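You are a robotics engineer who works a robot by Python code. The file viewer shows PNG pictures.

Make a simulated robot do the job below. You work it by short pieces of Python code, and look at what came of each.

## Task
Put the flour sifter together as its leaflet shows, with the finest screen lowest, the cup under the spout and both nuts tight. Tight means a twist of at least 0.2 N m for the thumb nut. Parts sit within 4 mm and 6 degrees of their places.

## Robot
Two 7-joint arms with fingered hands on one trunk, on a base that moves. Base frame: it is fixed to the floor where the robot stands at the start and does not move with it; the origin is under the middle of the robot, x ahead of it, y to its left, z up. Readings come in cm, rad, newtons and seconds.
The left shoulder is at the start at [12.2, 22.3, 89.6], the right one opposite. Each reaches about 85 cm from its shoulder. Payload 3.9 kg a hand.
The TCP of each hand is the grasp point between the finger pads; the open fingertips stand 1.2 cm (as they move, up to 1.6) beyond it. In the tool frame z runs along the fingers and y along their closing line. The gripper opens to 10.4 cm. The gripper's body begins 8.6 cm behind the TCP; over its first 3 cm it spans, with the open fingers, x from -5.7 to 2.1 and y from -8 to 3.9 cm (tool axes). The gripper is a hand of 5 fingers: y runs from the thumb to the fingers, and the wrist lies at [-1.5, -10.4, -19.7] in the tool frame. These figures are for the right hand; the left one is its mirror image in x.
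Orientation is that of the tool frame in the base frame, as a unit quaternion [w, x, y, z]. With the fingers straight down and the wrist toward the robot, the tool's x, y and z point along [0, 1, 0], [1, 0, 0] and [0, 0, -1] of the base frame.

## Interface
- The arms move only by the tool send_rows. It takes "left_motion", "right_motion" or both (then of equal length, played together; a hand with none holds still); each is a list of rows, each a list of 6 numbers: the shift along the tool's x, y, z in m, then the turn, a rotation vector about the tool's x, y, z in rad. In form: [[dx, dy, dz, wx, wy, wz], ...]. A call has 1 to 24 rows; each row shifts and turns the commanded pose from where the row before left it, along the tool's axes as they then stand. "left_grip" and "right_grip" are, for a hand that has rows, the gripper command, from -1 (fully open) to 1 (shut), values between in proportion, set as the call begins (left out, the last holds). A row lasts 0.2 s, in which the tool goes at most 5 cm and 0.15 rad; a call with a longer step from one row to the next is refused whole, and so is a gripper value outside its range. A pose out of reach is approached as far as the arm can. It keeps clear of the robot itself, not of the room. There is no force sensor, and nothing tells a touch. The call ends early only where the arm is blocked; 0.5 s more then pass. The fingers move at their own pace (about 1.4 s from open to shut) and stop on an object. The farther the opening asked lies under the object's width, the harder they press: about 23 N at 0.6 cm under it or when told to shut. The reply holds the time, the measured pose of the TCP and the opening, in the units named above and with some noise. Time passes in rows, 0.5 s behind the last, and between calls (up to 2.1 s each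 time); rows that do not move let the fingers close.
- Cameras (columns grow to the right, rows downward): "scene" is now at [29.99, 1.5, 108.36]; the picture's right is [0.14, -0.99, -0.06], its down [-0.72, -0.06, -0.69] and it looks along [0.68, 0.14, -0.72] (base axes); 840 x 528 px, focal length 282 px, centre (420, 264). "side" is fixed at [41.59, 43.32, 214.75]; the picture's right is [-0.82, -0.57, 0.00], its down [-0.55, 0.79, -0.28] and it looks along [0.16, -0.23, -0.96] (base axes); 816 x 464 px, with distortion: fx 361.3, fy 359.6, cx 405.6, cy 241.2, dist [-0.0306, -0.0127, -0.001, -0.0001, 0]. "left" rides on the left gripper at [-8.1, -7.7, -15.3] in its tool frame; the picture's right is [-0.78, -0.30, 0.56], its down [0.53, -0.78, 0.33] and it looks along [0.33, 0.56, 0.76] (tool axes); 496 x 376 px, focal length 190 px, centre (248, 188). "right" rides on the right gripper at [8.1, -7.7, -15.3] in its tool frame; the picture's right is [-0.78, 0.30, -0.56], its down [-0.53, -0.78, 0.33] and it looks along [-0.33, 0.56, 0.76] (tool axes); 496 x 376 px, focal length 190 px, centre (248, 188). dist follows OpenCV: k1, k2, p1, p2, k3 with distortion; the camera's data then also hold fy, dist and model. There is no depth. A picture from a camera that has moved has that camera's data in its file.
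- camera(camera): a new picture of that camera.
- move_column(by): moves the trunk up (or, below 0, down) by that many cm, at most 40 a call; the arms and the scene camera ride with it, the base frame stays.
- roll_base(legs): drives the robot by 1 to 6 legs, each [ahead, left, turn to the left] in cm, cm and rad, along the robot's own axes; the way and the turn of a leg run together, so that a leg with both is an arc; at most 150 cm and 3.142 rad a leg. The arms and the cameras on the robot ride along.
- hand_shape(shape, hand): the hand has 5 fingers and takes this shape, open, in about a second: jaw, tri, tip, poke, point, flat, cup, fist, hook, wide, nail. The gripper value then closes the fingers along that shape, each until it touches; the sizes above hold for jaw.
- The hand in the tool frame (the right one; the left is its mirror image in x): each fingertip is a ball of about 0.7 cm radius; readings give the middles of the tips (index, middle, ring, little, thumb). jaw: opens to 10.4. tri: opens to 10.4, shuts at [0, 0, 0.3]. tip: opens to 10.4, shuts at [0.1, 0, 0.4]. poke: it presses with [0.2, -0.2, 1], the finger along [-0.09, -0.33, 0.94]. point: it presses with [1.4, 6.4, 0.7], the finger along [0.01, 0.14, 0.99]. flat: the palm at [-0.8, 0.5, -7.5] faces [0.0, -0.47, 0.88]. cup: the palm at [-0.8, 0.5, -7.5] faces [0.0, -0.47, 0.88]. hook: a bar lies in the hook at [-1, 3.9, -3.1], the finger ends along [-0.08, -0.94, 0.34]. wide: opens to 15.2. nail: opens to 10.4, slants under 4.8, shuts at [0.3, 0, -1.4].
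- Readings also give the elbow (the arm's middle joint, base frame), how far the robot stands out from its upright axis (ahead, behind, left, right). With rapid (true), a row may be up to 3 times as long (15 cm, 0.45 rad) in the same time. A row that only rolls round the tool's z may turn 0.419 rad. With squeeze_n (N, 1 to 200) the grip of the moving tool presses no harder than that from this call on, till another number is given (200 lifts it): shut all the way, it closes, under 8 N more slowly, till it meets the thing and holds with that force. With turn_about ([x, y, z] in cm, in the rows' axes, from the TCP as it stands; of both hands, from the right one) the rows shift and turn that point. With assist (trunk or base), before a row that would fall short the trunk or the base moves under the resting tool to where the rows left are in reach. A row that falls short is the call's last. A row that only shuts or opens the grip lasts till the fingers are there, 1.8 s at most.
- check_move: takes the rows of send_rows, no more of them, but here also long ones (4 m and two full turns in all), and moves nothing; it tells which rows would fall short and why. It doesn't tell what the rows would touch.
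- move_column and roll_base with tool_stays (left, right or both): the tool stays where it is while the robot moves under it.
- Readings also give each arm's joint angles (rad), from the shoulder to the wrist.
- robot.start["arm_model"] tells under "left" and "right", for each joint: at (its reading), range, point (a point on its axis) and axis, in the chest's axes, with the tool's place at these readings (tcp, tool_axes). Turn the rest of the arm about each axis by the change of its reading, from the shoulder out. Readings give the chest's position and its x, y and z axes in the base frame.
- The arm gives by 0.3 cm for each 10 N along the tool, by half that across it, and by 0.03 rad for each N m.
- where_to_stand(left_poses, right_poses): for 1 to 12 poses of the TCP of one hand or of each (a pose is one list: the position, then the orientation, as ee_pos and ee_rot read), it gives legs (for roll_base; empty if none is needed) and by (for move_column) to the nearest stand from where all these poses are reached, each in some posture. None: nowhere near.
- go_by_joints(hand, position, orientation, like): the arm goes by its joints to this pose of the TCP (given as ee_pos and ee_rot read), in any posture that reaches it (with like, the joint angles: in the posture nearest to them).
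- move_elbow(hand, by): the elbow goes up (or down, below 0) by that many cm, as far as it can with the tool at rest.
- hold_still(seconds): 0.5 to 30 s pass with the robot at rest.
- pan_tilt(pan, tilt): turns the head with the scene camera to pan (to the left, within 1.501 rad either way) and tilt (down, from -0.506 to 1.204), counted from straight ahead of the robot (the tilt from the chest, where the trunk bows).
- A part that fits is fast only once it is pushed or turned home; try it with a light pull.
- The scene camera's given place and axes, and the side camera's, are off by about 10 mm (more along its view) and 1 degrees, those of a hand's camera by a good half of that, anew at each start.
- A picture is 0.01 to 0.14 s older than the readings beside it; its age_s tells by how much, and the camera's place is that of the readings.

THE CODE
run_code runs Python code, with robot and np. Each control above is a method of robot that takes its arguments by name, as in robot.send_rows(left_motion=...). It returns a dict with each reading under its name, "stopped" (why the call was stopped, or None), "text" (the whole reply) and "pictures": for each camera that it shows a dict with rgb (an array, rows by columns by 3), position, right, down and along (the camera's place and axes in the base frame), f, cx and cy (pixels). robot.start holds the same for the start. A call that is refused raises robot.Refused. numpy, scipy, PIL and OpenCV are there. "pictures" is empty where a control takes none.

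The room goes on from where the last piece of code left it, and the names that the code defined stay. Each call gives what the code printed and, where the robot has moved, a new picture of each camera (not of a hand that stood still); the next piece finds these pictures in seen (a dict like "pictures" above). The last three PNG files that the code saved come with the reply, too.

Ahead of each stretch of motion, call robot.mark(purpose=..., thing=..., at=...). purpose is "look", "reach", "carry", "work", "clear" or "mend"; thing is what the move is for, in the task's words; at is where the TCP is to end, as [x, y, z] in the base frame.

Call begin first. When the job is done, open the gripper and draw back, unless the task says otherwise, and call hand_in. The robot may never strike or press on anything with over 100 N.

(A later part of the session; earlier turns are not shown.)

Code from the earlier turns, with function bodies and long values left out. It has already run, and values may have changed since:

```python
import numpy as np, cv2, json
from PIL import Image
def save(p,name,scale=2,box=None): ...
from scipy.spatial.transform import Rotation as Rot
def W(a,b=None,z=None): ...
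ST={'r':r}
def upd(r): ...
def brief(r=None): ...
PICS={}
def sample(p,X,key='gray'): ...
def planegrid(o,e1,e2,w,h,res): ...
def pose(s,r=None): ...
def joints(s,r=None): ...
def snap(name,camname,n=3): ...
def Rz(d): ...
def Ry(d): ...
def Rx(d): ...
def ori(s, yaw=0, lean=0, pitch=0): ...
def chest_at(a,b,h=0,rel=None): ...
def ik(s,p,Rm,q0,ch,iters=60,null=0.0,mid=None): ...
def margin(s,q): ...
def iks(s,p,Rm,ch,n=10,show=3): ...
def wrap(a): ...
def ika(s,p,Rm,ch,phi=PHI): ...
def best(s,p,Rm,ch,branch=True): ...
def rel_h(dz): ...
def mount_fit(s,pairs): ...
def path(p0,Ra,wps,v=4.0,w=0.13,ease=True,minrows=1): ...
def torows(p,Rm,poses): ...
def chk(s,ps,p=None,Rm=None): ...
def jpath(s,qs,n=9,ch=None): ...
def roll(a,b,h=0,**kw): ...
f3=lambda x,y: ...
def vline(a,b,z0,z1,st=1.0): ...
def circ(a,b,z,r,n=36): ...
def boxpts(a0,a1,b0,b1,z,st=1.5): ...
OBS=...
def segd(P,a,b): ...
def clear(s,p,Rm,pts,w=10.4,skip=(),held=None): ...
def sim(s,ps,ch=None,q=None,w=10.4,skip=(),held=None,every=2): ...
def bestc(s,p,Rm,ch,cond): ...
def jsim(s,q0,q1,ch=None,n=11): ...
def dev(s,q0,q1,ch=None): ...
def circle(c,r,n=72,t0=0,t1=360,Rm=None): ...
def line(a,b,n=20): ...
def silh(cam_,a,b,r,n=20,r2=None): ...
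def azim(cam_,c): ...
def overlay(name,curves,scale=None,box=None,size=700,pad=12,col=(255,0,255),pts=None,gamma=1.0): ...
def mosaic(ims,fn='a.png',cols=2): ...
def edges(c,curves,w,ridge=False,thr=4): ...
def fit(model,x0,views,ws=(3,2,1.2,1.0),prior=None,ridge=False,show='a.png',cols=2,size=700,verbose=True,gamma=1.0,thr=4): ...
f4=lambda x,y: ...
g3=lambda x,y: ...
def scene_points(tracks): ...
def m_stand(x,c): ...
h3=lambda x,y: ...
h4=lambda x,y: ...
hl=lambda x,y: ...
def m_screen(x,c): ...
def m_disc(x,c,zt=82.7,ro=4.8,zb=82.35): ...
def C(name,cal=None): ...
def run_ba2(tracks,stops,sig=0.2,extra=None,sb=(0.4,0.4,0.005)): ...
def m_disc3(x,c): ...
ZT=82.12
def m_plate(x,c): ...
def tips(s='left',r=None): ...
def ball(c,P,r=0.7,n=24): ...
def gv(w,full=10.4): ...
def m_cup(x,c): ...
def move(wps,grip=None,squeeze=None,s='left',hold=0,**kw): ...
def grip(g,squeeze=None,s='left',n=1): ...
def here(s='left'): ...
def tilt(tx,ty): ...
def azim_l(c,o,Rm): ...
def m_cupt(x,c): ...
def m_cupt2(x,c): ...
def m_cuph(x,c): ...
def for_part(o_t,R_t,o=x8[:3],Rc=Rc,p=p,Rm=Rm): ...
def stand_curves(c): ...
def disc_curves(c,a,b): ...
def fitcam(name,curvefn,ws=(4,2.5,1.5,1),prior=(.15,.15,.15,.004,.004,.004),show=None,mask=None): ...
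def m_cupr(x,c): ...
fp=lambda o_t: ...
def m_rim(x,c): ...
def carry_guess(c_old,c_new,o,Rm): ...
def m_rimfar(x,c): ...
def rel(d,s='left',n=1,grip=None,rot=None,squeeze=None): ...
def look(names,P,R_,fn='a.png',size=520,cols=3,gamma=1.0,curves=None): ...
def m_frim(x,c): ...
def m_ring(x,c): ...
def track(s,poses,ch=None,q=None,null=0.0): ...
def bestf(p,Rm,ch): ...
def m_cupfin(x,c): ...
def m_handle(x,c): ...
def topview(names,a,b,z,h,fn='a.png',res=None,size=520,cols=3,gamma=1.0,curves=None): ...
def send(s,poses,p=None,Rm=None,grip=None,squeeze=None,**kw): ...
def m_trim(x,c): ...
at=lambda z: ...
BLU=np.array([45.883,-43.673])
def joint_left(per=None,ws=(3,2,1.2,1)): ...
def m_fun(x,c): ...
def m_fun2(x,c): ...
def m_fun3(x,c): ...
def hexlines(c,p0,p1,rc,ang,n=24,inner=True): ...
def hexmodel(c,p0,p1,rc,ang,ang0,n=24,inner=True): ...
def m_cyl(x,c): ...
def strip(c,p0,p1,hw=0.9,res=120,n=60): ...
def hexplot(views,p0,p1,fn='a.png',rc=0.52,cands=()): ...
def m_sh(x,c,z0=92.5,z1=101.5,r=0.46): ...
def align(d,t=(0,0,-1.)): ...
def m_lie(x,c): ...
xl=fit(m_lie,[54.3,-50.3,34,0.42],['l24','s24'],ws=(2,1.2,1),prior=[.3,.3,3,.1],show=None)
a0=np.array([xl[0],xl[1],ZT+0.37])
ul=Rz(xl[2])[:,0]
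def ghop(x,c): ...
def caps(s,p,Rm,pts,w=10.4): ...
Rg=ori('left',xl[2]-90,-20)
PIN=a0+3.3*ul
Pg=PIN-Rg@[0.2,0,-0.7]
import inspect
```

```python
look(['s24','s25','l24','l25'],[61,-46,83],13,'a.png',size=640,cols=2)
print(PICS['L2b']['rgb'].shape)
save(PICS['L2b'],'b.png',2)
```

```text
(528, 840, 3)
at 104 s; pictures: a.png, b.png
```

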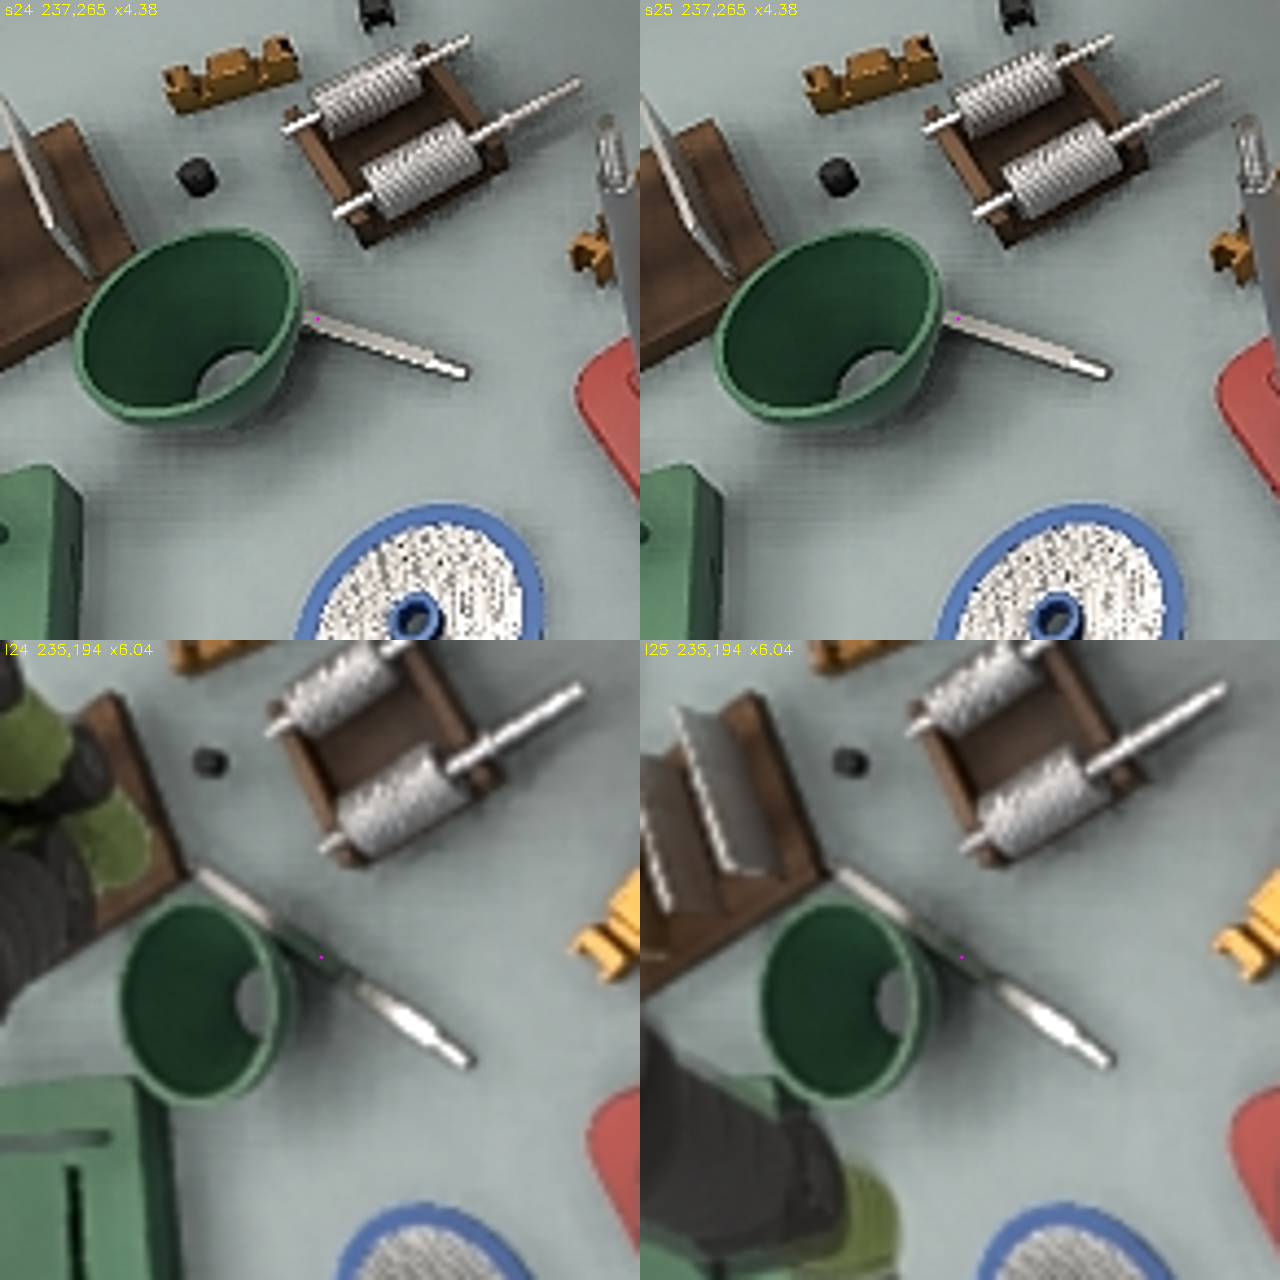

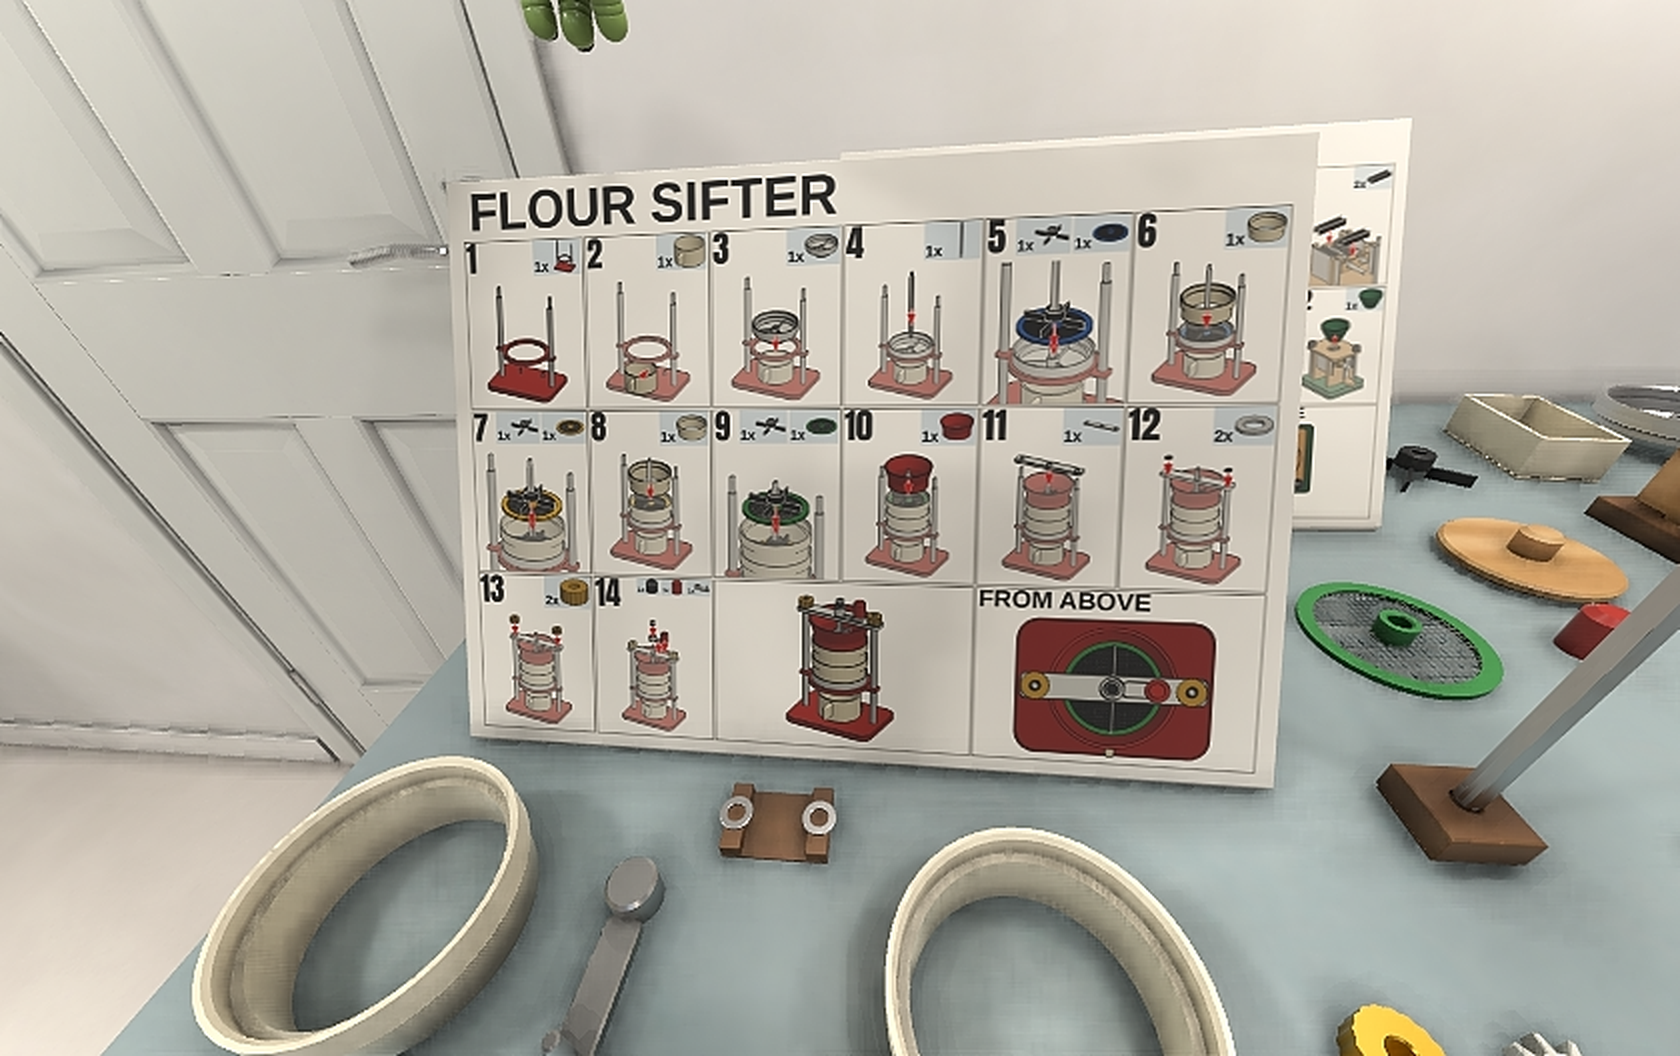

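```python
def toolview(name,x0=-0.2,fn='a.png',h=6,size=900,zc=-2.5,yc=0,curves=None,pz=None):
    c=C(name) if isinstance(name,str) else name; p,Rm=pz or pose('left'); res=size/(2*h)
    G=planegrid(p+Rm@np.array([x0,yc-h,zc-h]),Rm[:,1],Rm[:,2],2*h+1e-6,2*h+1e-6,res); im=np.ascontiguousarray(sample(c,G,'rgb'))
    for k in range(-int(h),int(h)+1):
        u=int((k-(yc-round(yc))+h)*res); cv2.line(im,(u,0),(u,8),(255,255,0),1); cv2.putText(im,str(k+round(yc)),(u,22),0,0.4,(255,255,0),1)
    for z in range(int(np.ceil(zc-h)),int(zc+h)+1):
        v=int((z-zc+h)*res); cv2.line(im,(0,v),(size,v),(90,90,0),1); cv2.putText(im,str(z),(2,v-2),0,0.4,(255,255,0),1)
    for t in ST['r']['left_fingertips']:
        cv2.circle(im,(int((t[1]-yc+h)*res),int((t[2]-zc+h)*res)),3,(255,0,255),-1)
    return im
mosaic([toolview('l26')],'a.png')
c26=fitcam('l26',lambda c:stand_curves(c)+disc_curves(c,*BLU[:2]),prior=(.05,.05,.05,.0015,.0015,.0015))
print(xl)
look([c26],a0+2*ul,3,'b.png',size=800,curves=lambda c:[line(a0+[0,0,.37],a0+8*ul+[0,0,.37],12)] )
```

```text
l26 dcam [-0.057 -0.072  0.145] [ 0.1   -0.128  0.029] res 0.13 67
[ 54.389 -50.432  34.125   0.355]
at 104 s; pictures: a.png, b.png
```

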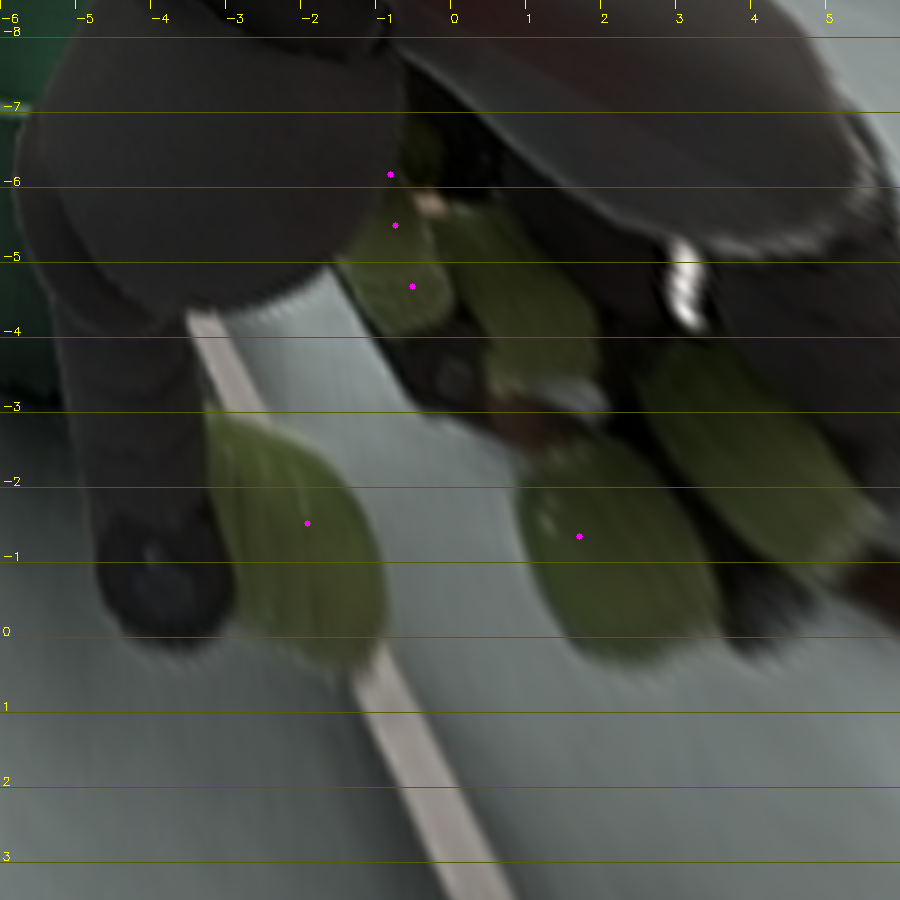

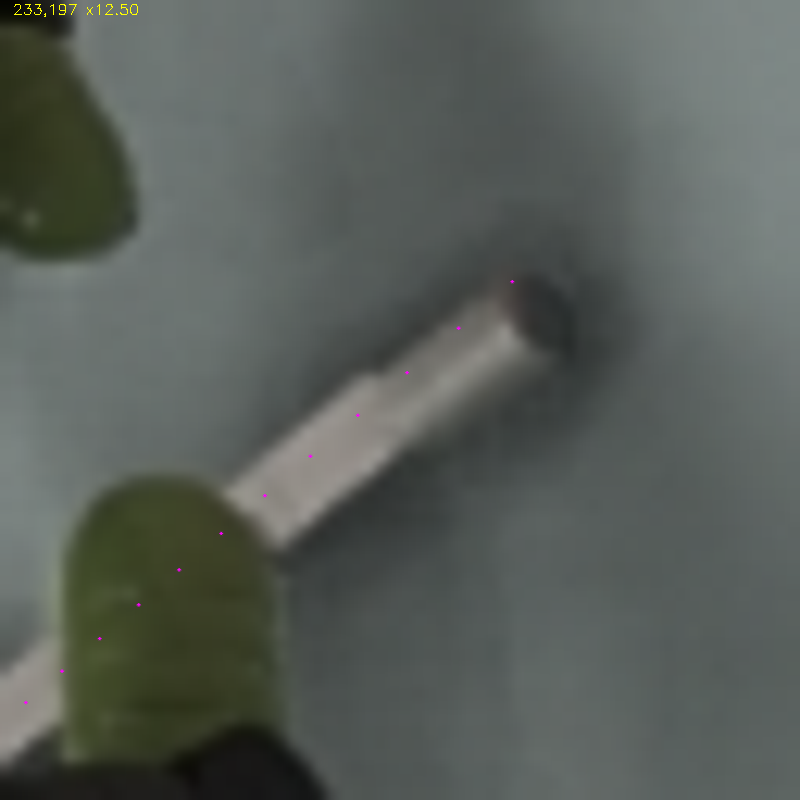

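```python
PC=np.array([-0.25,-0.06,-1.43])
for s_ in (2.8,3.1,3.4):
    PIN=a0+s_*ul; PIN[2]=ZT+0.65; Pg=PIN-Rg@PC
    p,Rm=pose('left'); ps=path(p,Rm,[(Pg,Rg)],v=1.0)
    q,e,pts=track('left',ps)[-1]
    print(s_,Pg,q.round(2),[('%.2f'%x[0],x[1],x[2]) for x in clear('left',Pg,Rg,pts,1.9)[:5]])
print(p,Rot.from_matrix(Rm@Rg.T).as_rotvec(degrees=True))
```

```text
2.8 [ 57.34  -48.504  81.512] [ 1.74  0.69 -2.3   2.26 -2.7   1.28 -1.61] [('0.55', 'ring', 'ghopper'), ('1.79', 'little', 'ghopper'), ('1.99', 'wrist', 'ghopper'), ('2.20', 'little', 'rollers'), ('2.24', 'palmL', 'ghopper')]
3.1 [ 57.588 -48.336  81.512] [ 1.74  0.7  -2.3   2.26 -2.7   1.27 -1.61] [('0.31', 'ring', 'ghopper'), ('1.64', 'little', 'ghopper'), ('1.77', 'wrist', 'ghopper'), ('1.96', 'little', 'rollers'), ('2.08', 'palmL', 'ghopper')]
3.4 [ 57.837 -48.168  81.512] [ 1.74  0.71 -2.31  2.26 -2.71  1.26 -1.62] [('0.09', 'ring', 'ghopper'), ('1.49', 'little', 'ghopper'), ('1.56', 'wrist', 'ghopper'), ('1.74', 'little', 'rollers'), ('1.92', 'palmL', 'ghopper')]
[ 56.442 -49.128  84.6  ] [-0.191 -0.309  0.138]
at 104 s; pictures: none, as the robot has not moved
```

```python
PIN=a0+2.8*ul; PIN[2]=ZT+0.7; Pg=PIN-Rg@PC
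robot.mark(purpose='mend',thing='fallen shaft',at=W(*Pg).tolist())
r=move([(Pg+[0,0,1.2],Rg),(Pg,Rg)],v=1.0)
brief(); print(r['left_fingertips']); print(tips())
snap('l27','left'); save(PICS['l27'],'a.png',4,(150,140,370,330))
```

```text
t 105.5 robot a,b [ 14.43  -38.436] h -0.334 trunk [-27.0, 12.2] out [45.3, 38.4, 50.6, 40.3] head [-0.002, 0.749]
  left T [ 57.27  -48.507  81.66 ] w 2.0 nail q [1.67, 0.731, -2.218, 2.265, -2.707, 1.312, -1.669] elbowT [ 62.93  -21.662 115.51 ]
  right T [ -6.508 -59.538  34.56 ] w 10.37 jaw q [-0.227, 0.367, -0.639, 0.731, 0.442, -0.471, 0.56] elbowT [ -9.349 -62.029  85.29 ]
[[-0.3, 1.68, -1.38], [0.81, -0.5, -4.68], [2.55, -0.73, -5.5], [3.73, -0.8, -6.18], [-0.15, -1.9, -1.52]]
[[ 57.599 -50.322  82.851]
 [ 56.312 -48.574  86.338]
 [ 57.306 -47.622  87.702]
 [ 57.994 -47.072  88.742]
 [ 55.659 -47.312  83.044]]
at 106 s; pictures: scene, left, side, a.png
```

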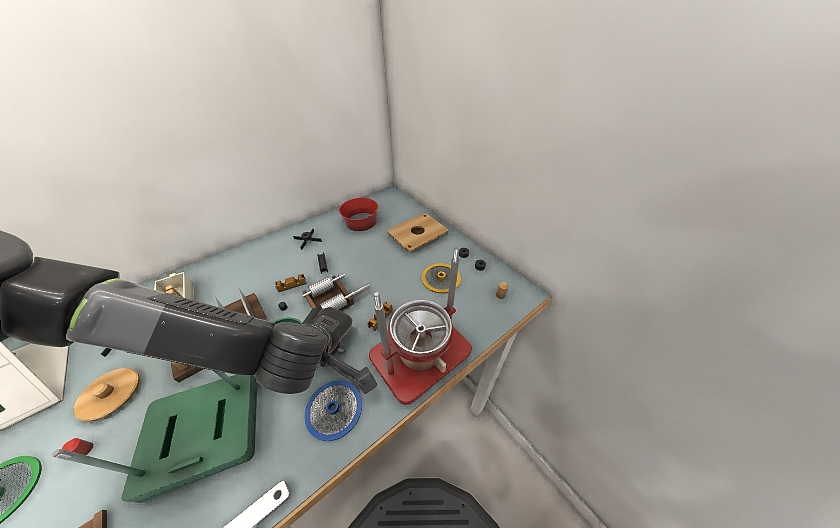

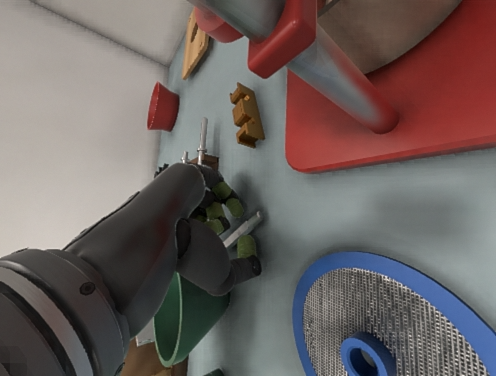

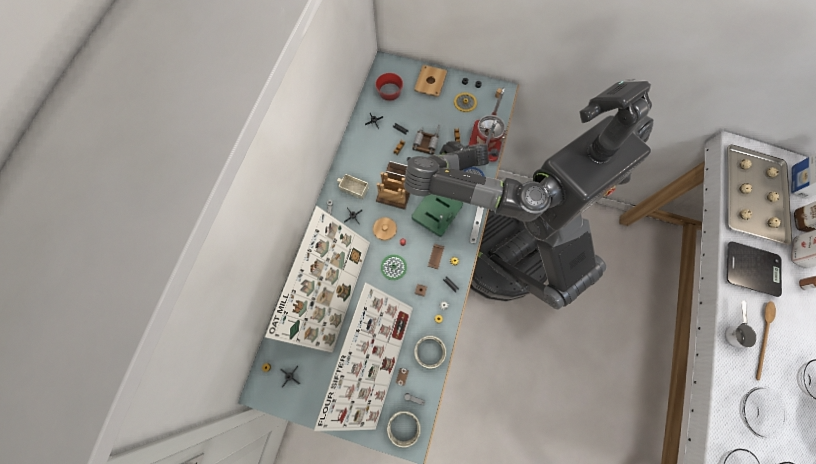

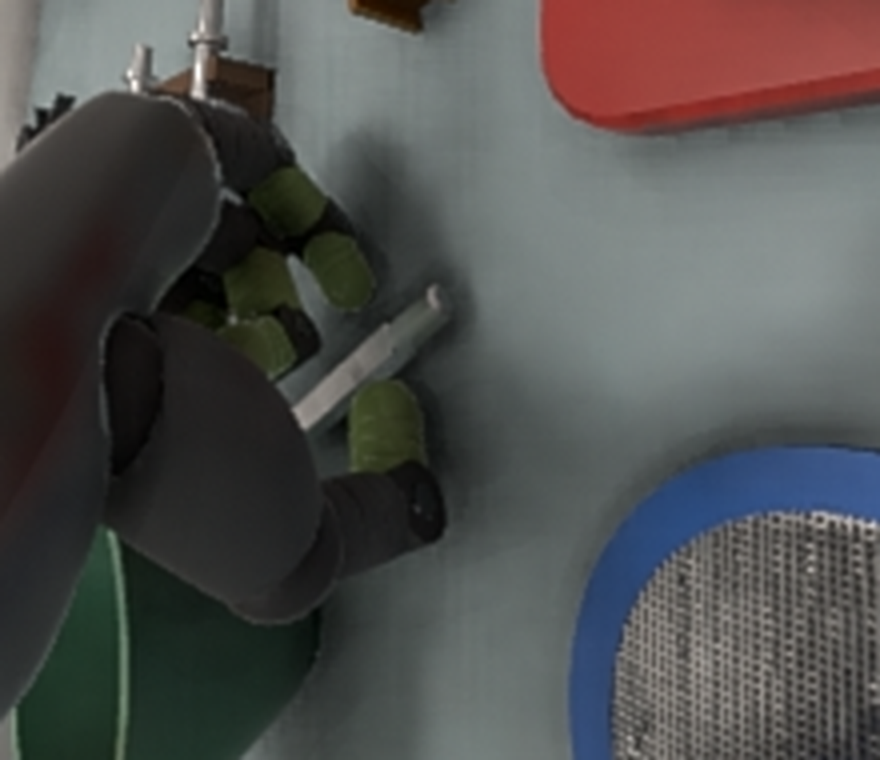

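```python
r=rel([0,0,-0.12]); print(r['left_fingertips'],pose('left')[0])
r=grip(-1+2,5)
print(pose('left')[0]); print(tips())
snap('l28','left'); save(PICS['l28'],'a.png',4,(150,140,370,330))
```

```text
[[-0.3, 1.68, -1.38], [0.81, -0.5, -4.68], [2.55, -0.73, -5.5], [3.73, -0.8, -6.18], [-0.15, -1.9, -1.52]] [ 57.274 -48.53   81.62 ]
width 1.13 [[-0.37, 1.14, -1.37], [0.81, -0.5, -4.68], [2.55, -0.73, -5.5], [3.73, -0.8, -6.18], [-0.23, -1.32, -1.43]]
[ 57.391 -48.653  81.58 ]
[[ 57.359 -50.052  82.744]
 [ 56.43  -48.7    86.258]
 [ 57.426 -47.746  87.618]
 [ 58.115 -47.194  88.658]
 [ 56.07  -47.954  82.848]]
at 107 s; pictures: scene, left, side, a.png
```

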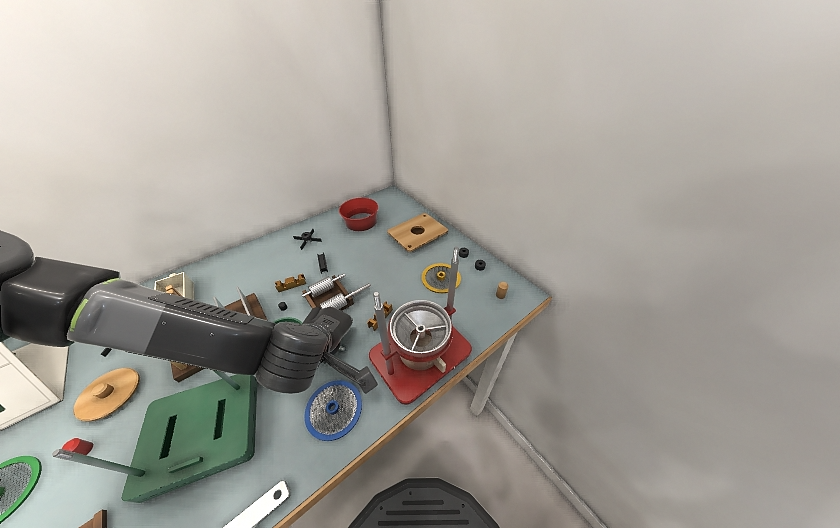

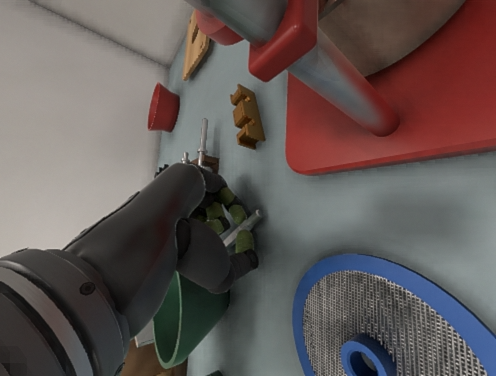

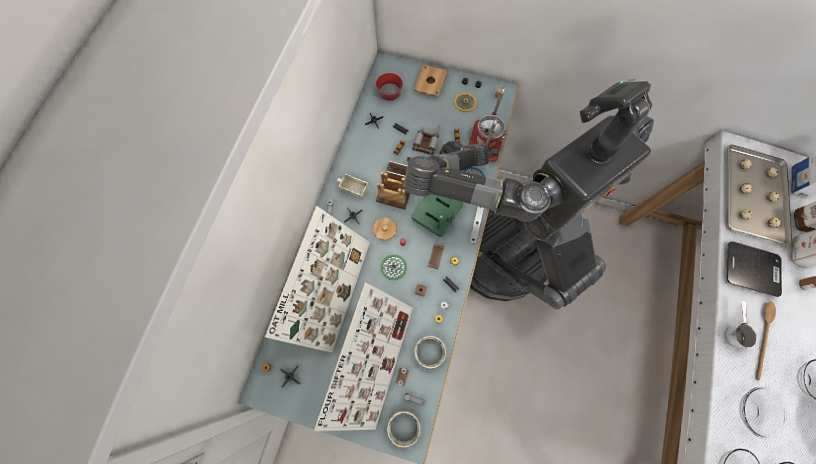

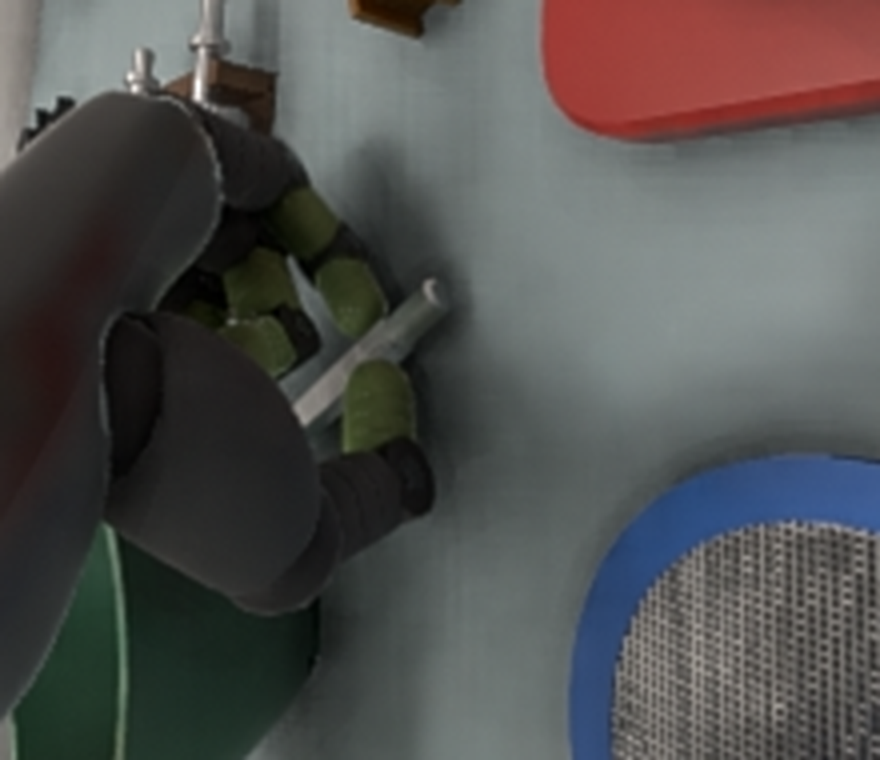

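```python
r=upd(robot.camera(camera='left')); print(r['left_width'],r['left_fingertips'])
side=np.array([ul[1],-ul[0],0])
p,Rm=pose('left')
ps=[(p+[0,0,0.0],Rm),(p+[0,0,0.6],Rm),(p+[0,0,1.4]+0.3*side,Rm)]
r=send('left',ps); print(r['left_width'],r['left_fingertips']); brief()
snap('l29','left'); snap('s29','scene'); snap('d29','side')
mosaic([np.array(Image.fromarray(PICS['l29']['rgb']).crop((150,140,370,330)).resize((880,760),Image.LANCZOS))],'a.png')
```

```text
Traceback (most recent call last):
  File "code100", line 1, in <module>
    r=upd(robot.camera(camera='left')); print(r['left_width'],r['left_fingertips'])
                                              ~^^^^^^^^^^^^^^
KeyError: 'left_width'
at 107 s; pictures: none, as the robot has not moved
```

```python
r=robot.check_move(left_motion=[[0,0,0,0,0,0]]); print(r.keys()); print(r['text'])
def upd(r):
    if 'left_ee_pos' in r: ST['r']=r
    if r.get('stopped'): print('STOPPED:',r['stopped'])
    return r
upd(r)
```

```text
dict_keys(['stopped', 'text', 'every row is in reach', 'left fingertips at the last pose, as now bent (base frame)', 'pictures'])
every row is in reach
left fingertips at the last pose, as now bent (base frame): [[69.8, -29.3, 82.5], [68.9, -28.5, 86.0], [69.5, -27.3, 87.4], [70.0, -26.5, 88.4], [68.4, -27.9, 82.7]]
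at 107 s; pictures: scene, side
```

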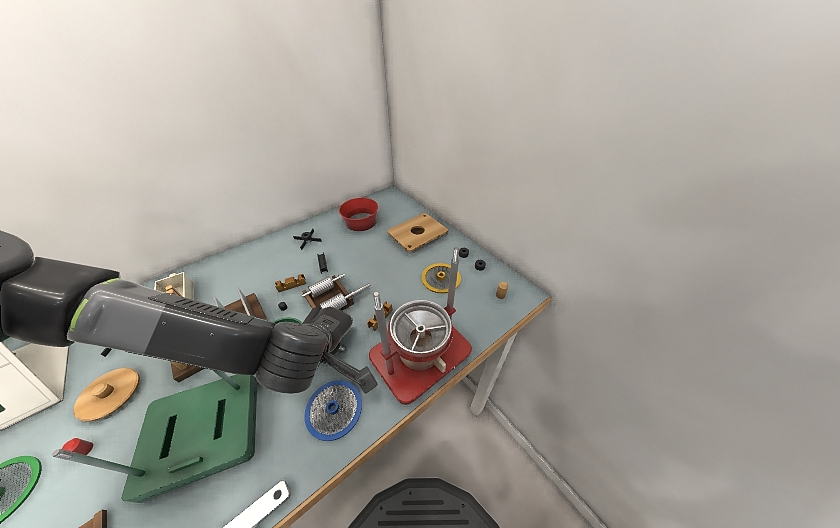

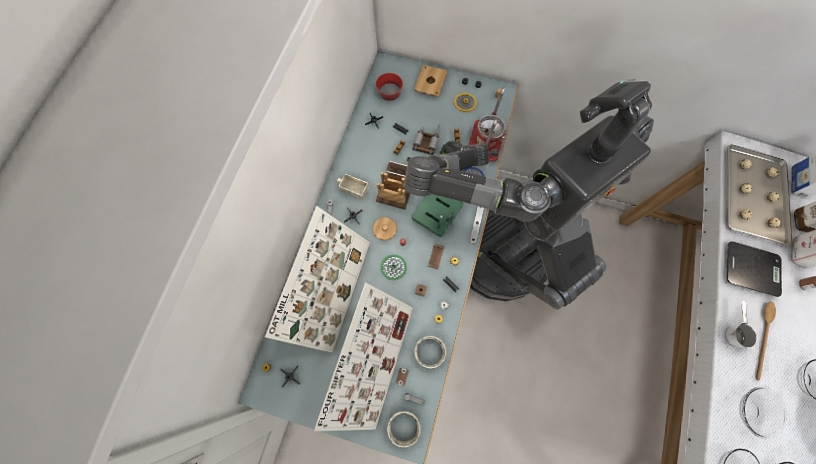

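```python
side=np.array([ul[1],-ul[0],0])
rows=[[0]*6, list(Rg.T@np.array([0,0,0.006]))+[0,0,0], list(Rg.T@(np.array([0,0,0.008])+0.003*side))+[0,0,0]]
r=upd(robot.send_rows(left_motion=rows)); print(r['left_width'],r['left_fingertips']); brief()
snap('l29','left'); snap('s29','scene'); snap('d29','side')
save(PICS['l29'],'a.png',4,(150,140,370,330))
```

```text
0.4 [[-0.39, 0.76, -1.43], [0.8, -0.44, -5.27], [2.43, -0.63, -6.02], [3.64, -0.68, -6.69], [-0.19, -1.23, -1.51]]
t 107.8 robot a,b [ 14.43  -38.436] h -0.334 trunk [-27.0, 12.2] out [44.8, 38.4, 50.7, 40.3] head [-0.002, 0.749]
  left T [ 57.296 -48.938  82.9  ] w 0.4 nail q [1.7, 0.735, -2.203, 2.276, -2.669, 1.312, -1.688] elbowT [ 63.05  -21.681 116.16 ]
  right T [ -6.53  -59.541  34.57 ] w 10.37 jaw q [-0.227, 0.368, -0.639, 0.731, 0.442, -0.471, 0.56] elbowT [ -9.349 -62.029  85.29 ]
at 108 s; pictures: scene, left, side, a.png
```

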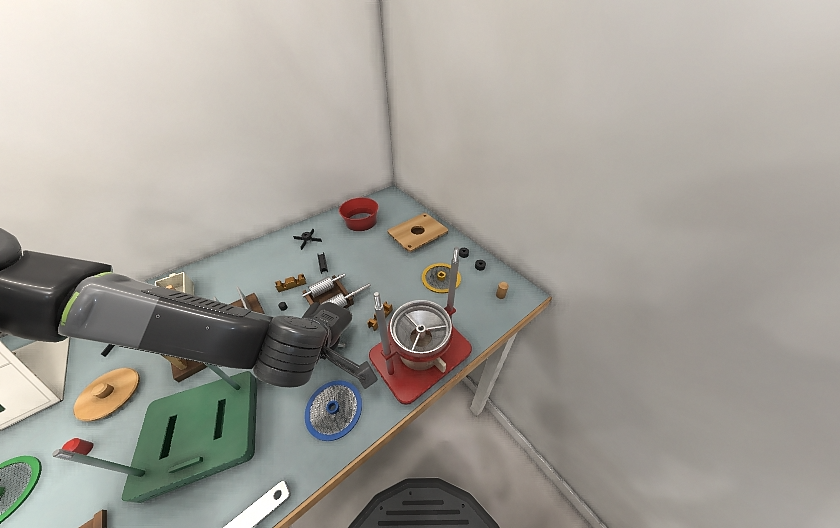

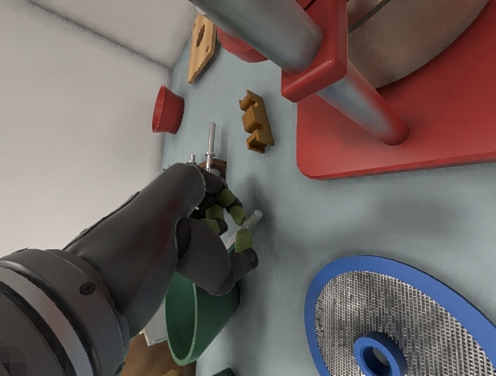

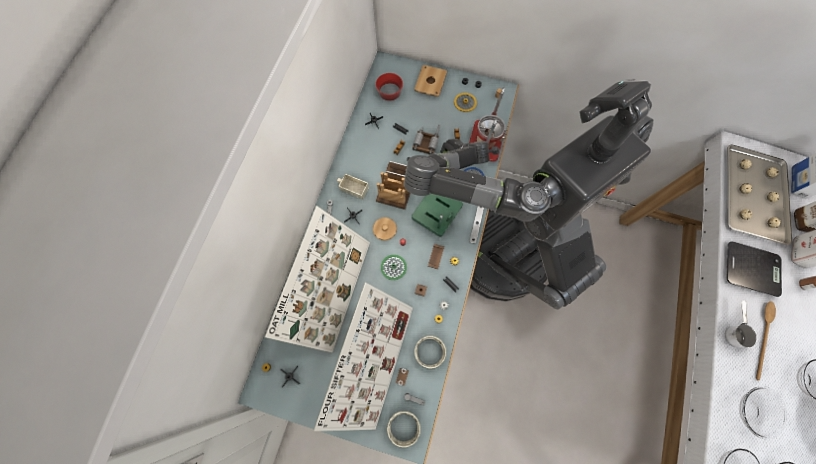

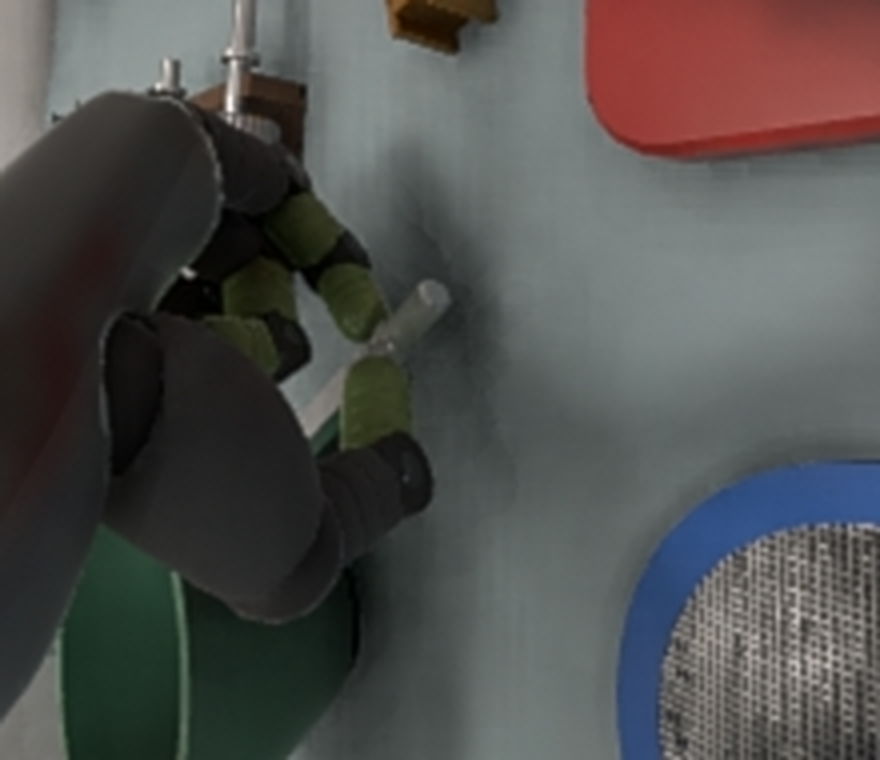

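```python
tp=tips(); pc=(tp[0]+tp[4])/2; print(pc)
def shaft_curves(pc,az,el,s0=2.6,dz=-0.25):
    u=Rz(az)@np.array([np.cos(np.radians(el)),0,np.sin(np.radians(el))]); b=pc+[0,0,dz]-s0*u
    return b,u
ims=[]
for el in (0,-5.5):
    b,u=shaft_curves(pc,35,el)
    c=C('l29')
    ims.append(overlay('l29',silh(c,b,b+17*u,0.42,40),box=(205,195,275,265),size=640))
ims.append(overlay('l28',silh(C('l28'),a0,a0+17*ul,0.42,40),box=(205,195,275,265),size=640))
ims.append(overlay('d29',silh(C('d29'),b,b+17*u,0.42,20),size=640))
mosaic(ims,'a.png',2)
```

```text
[ 56.53  -49.179  84.186]
at 108 s; pictures: a.png
```

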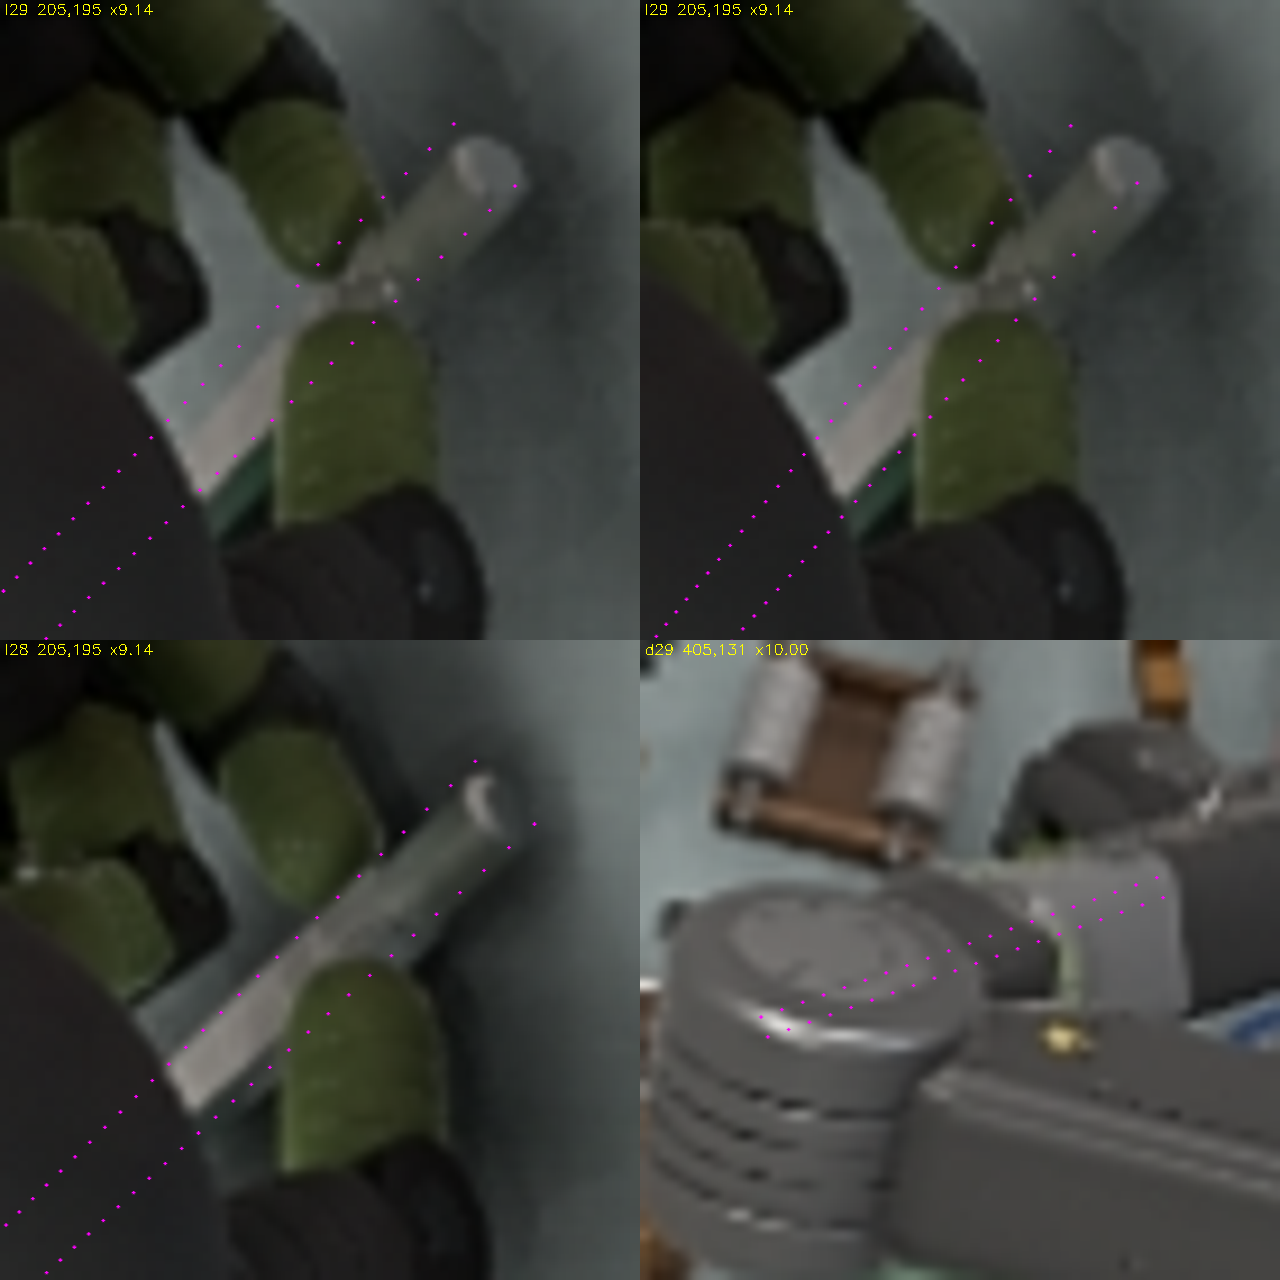

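```python
PC=np.array([-0.29,-0.23,-1.47])
p,Rm=pose('left')
def hp(P,yaw,lean,pitch=0,PC_=None):
    R_=ori('left',yaw,lean,pitch); return np.array(P,float)-R_@(PC if PC_ is None else PC_),R_
P1=pc-2.5*ul+0.3*side+[0,0,0.5]; P2=pc-8*ul+0.6*side+[0,0,0.45]
print(P1,P2)
for le in (-10,-5,0):
    ps=path(p,Rm,[hp(P1,-55.5,-20+0.3*(le+20)),hp(P2,-54,le)],v=1.2,w=0.05)
    q,e,pts=track('left',ps)[-1]
    print(le,len(ps),q.round(2),[('%.2f'%x[0],x[1],x[2]) for x in clear('left',*ps[-1],pts,0.7)[:6]])
sim('left',ps,w=0.7,every=1)
```

```text
[ 54.629 -50.83   84.686] [ 50.244 -54.164  84.636]
-10 8 [ 1.63  0.58 -2.07  2.27 -2.58  1.35 -1.53] [('0.22', 'palmI', 'sring'), ('0.48', 'wrist', 'rodL'), ('0.81', 'palmI', 'rodL'), ('1.17', 'palmI', 'funnel'), ('2.15', 'fore', 'rodL'), ('2.21', 'wrist', 'funnel')]
-5 9 [ 1.62  0.64 -2.06  2.27 -2.59  1.25 -1.52] [('0.74', 'palmI', 'sring'), ('1.33', 'wrist', 'rodL'), ('1.58', 'palmI', 'rodL'), ('1.69', 'palmI', 'funnel'), ('2.88', 'wrist', 'sring'), ('2.89', 'wrist', 'funnel')]
0 9 [ 1.62  0.7  -2.06  2.27 -2.61  1.15 -1.52] [('1.26', 'palmI', 'sring'), ('2.15', 'wrist', 'rodL'), ('2.22', 'palmI', 'funnel'), ('2.30', 'cam', 'rodL'), ('2.36', 'palmI', 'rodL'), ('3.46', 'wrist', 'sring')]
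0 [ 57. -49.  83.] [ 1.7   0.73 -2.19  2.27 -2.65  1.3  -1.68]  el [ 63. -22. 116.] 1.6 ring-ghopper
1 [ 56. -50.  83.] [ 1.7   0.72 -2.17  2.28 -2.63  1.29 -1.66]  el [ 63. -22. 116.] 2.1 cam-rodL
2 [ 55. -51.  83.] [ 1.69  0.72 -2.15  2.28 -2.62  1.27 -1.65]  el [ 63. -22. 116.] 2.0 cam-rodL
3 [ 54. -51.  83.] [ 1.68  0.72 -2.13  2.28 -2.61  1.25 -1.62]  el [ 63. -22. 116.] 1.9 cam-rodL
4 [ 54. -52.  83.] [ 1.67  0.71 -2.11  2.28 -2.6   1.22 -1.6 ]  el [ 63. -22. 116.] 1.9 cam-rodL
5 [ 53. -53.  83.] [ 1.65  0.71 -2.1   2.28 -2.6   1.2  -1.58]  el [ 63. -22. 115.] 1.9 cam-rodL
6 [ 52. -53.  83.] [ 1.64  0.71 -2.08  2.28 -2.6   1.18 -1.55]  el [ 63. -22. 115.] 2.1 cam-rodL
7 [ 51. -54.  83.] [ 1.62  0.71 -2.07  2.27 -2.6   1.16 -1.53]  el [ 63. -23. 114.] 1.6 palmI-sring
8 [ 51. -54.  83.] [ 1.62  0.7  -2.06  2.27 -2.61  1.15 -1.52]  el [ 63. -23. 114.] 1.3 palmI-sring
at 108 s; pictures: none, as the robot has not moved
```

```python
ps=path(p,Rm,[hp(P1,-55.5,-13),hp(P2,-54,1)],v=1.2,w=0.05)
robot.mark(purpose='mend',thing='fallen shaft',at=W(*ps[-1][0]).tolist())
r=send('left',ps); print(r['left_width'],r['left_fingertips']); brief()
snap('l30','left'); snap('s30','scene'); snap('d30','side')
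save(PICS['l30'],'a.png',4,(150,140,370,330)); look(['s30'],[55,-50,83],12,'b.png',size=800)
```

```text
0.41 [[-0.39, 0.76, -1.43], [0.81, -0.39, -5.48], [2.43, -0.63, -6.02], [3.64, -0.68, -6.69], [-0.18, -1.19, -1.61]]
t 110.0 robot a,b [ 14.43  -38.436] h -0.334 trunk [-27.0, 12.2] out [43.2, 38.4, 50.2, 40.3] head [-0.002, 0.749]
  left T [ 50.893 -54.185  83.13 ] w 0.41 nail q [1.609, 0.728, -2.054, 2.276, -2.611, 1.126, -1.531] elbowT [ 62.99  -21.703 114.29 ]
  right T [ -6.527 -59.532  34.56 ] w 10.37 jaw q [-0.227, 0.367, -0.639, 0.731, 0.442, -0.471, 0.56] elbowT [ -9.349 -62.029  85.29 ]
at 110 s; pictures: scene, left, side, a.png, b.png
```

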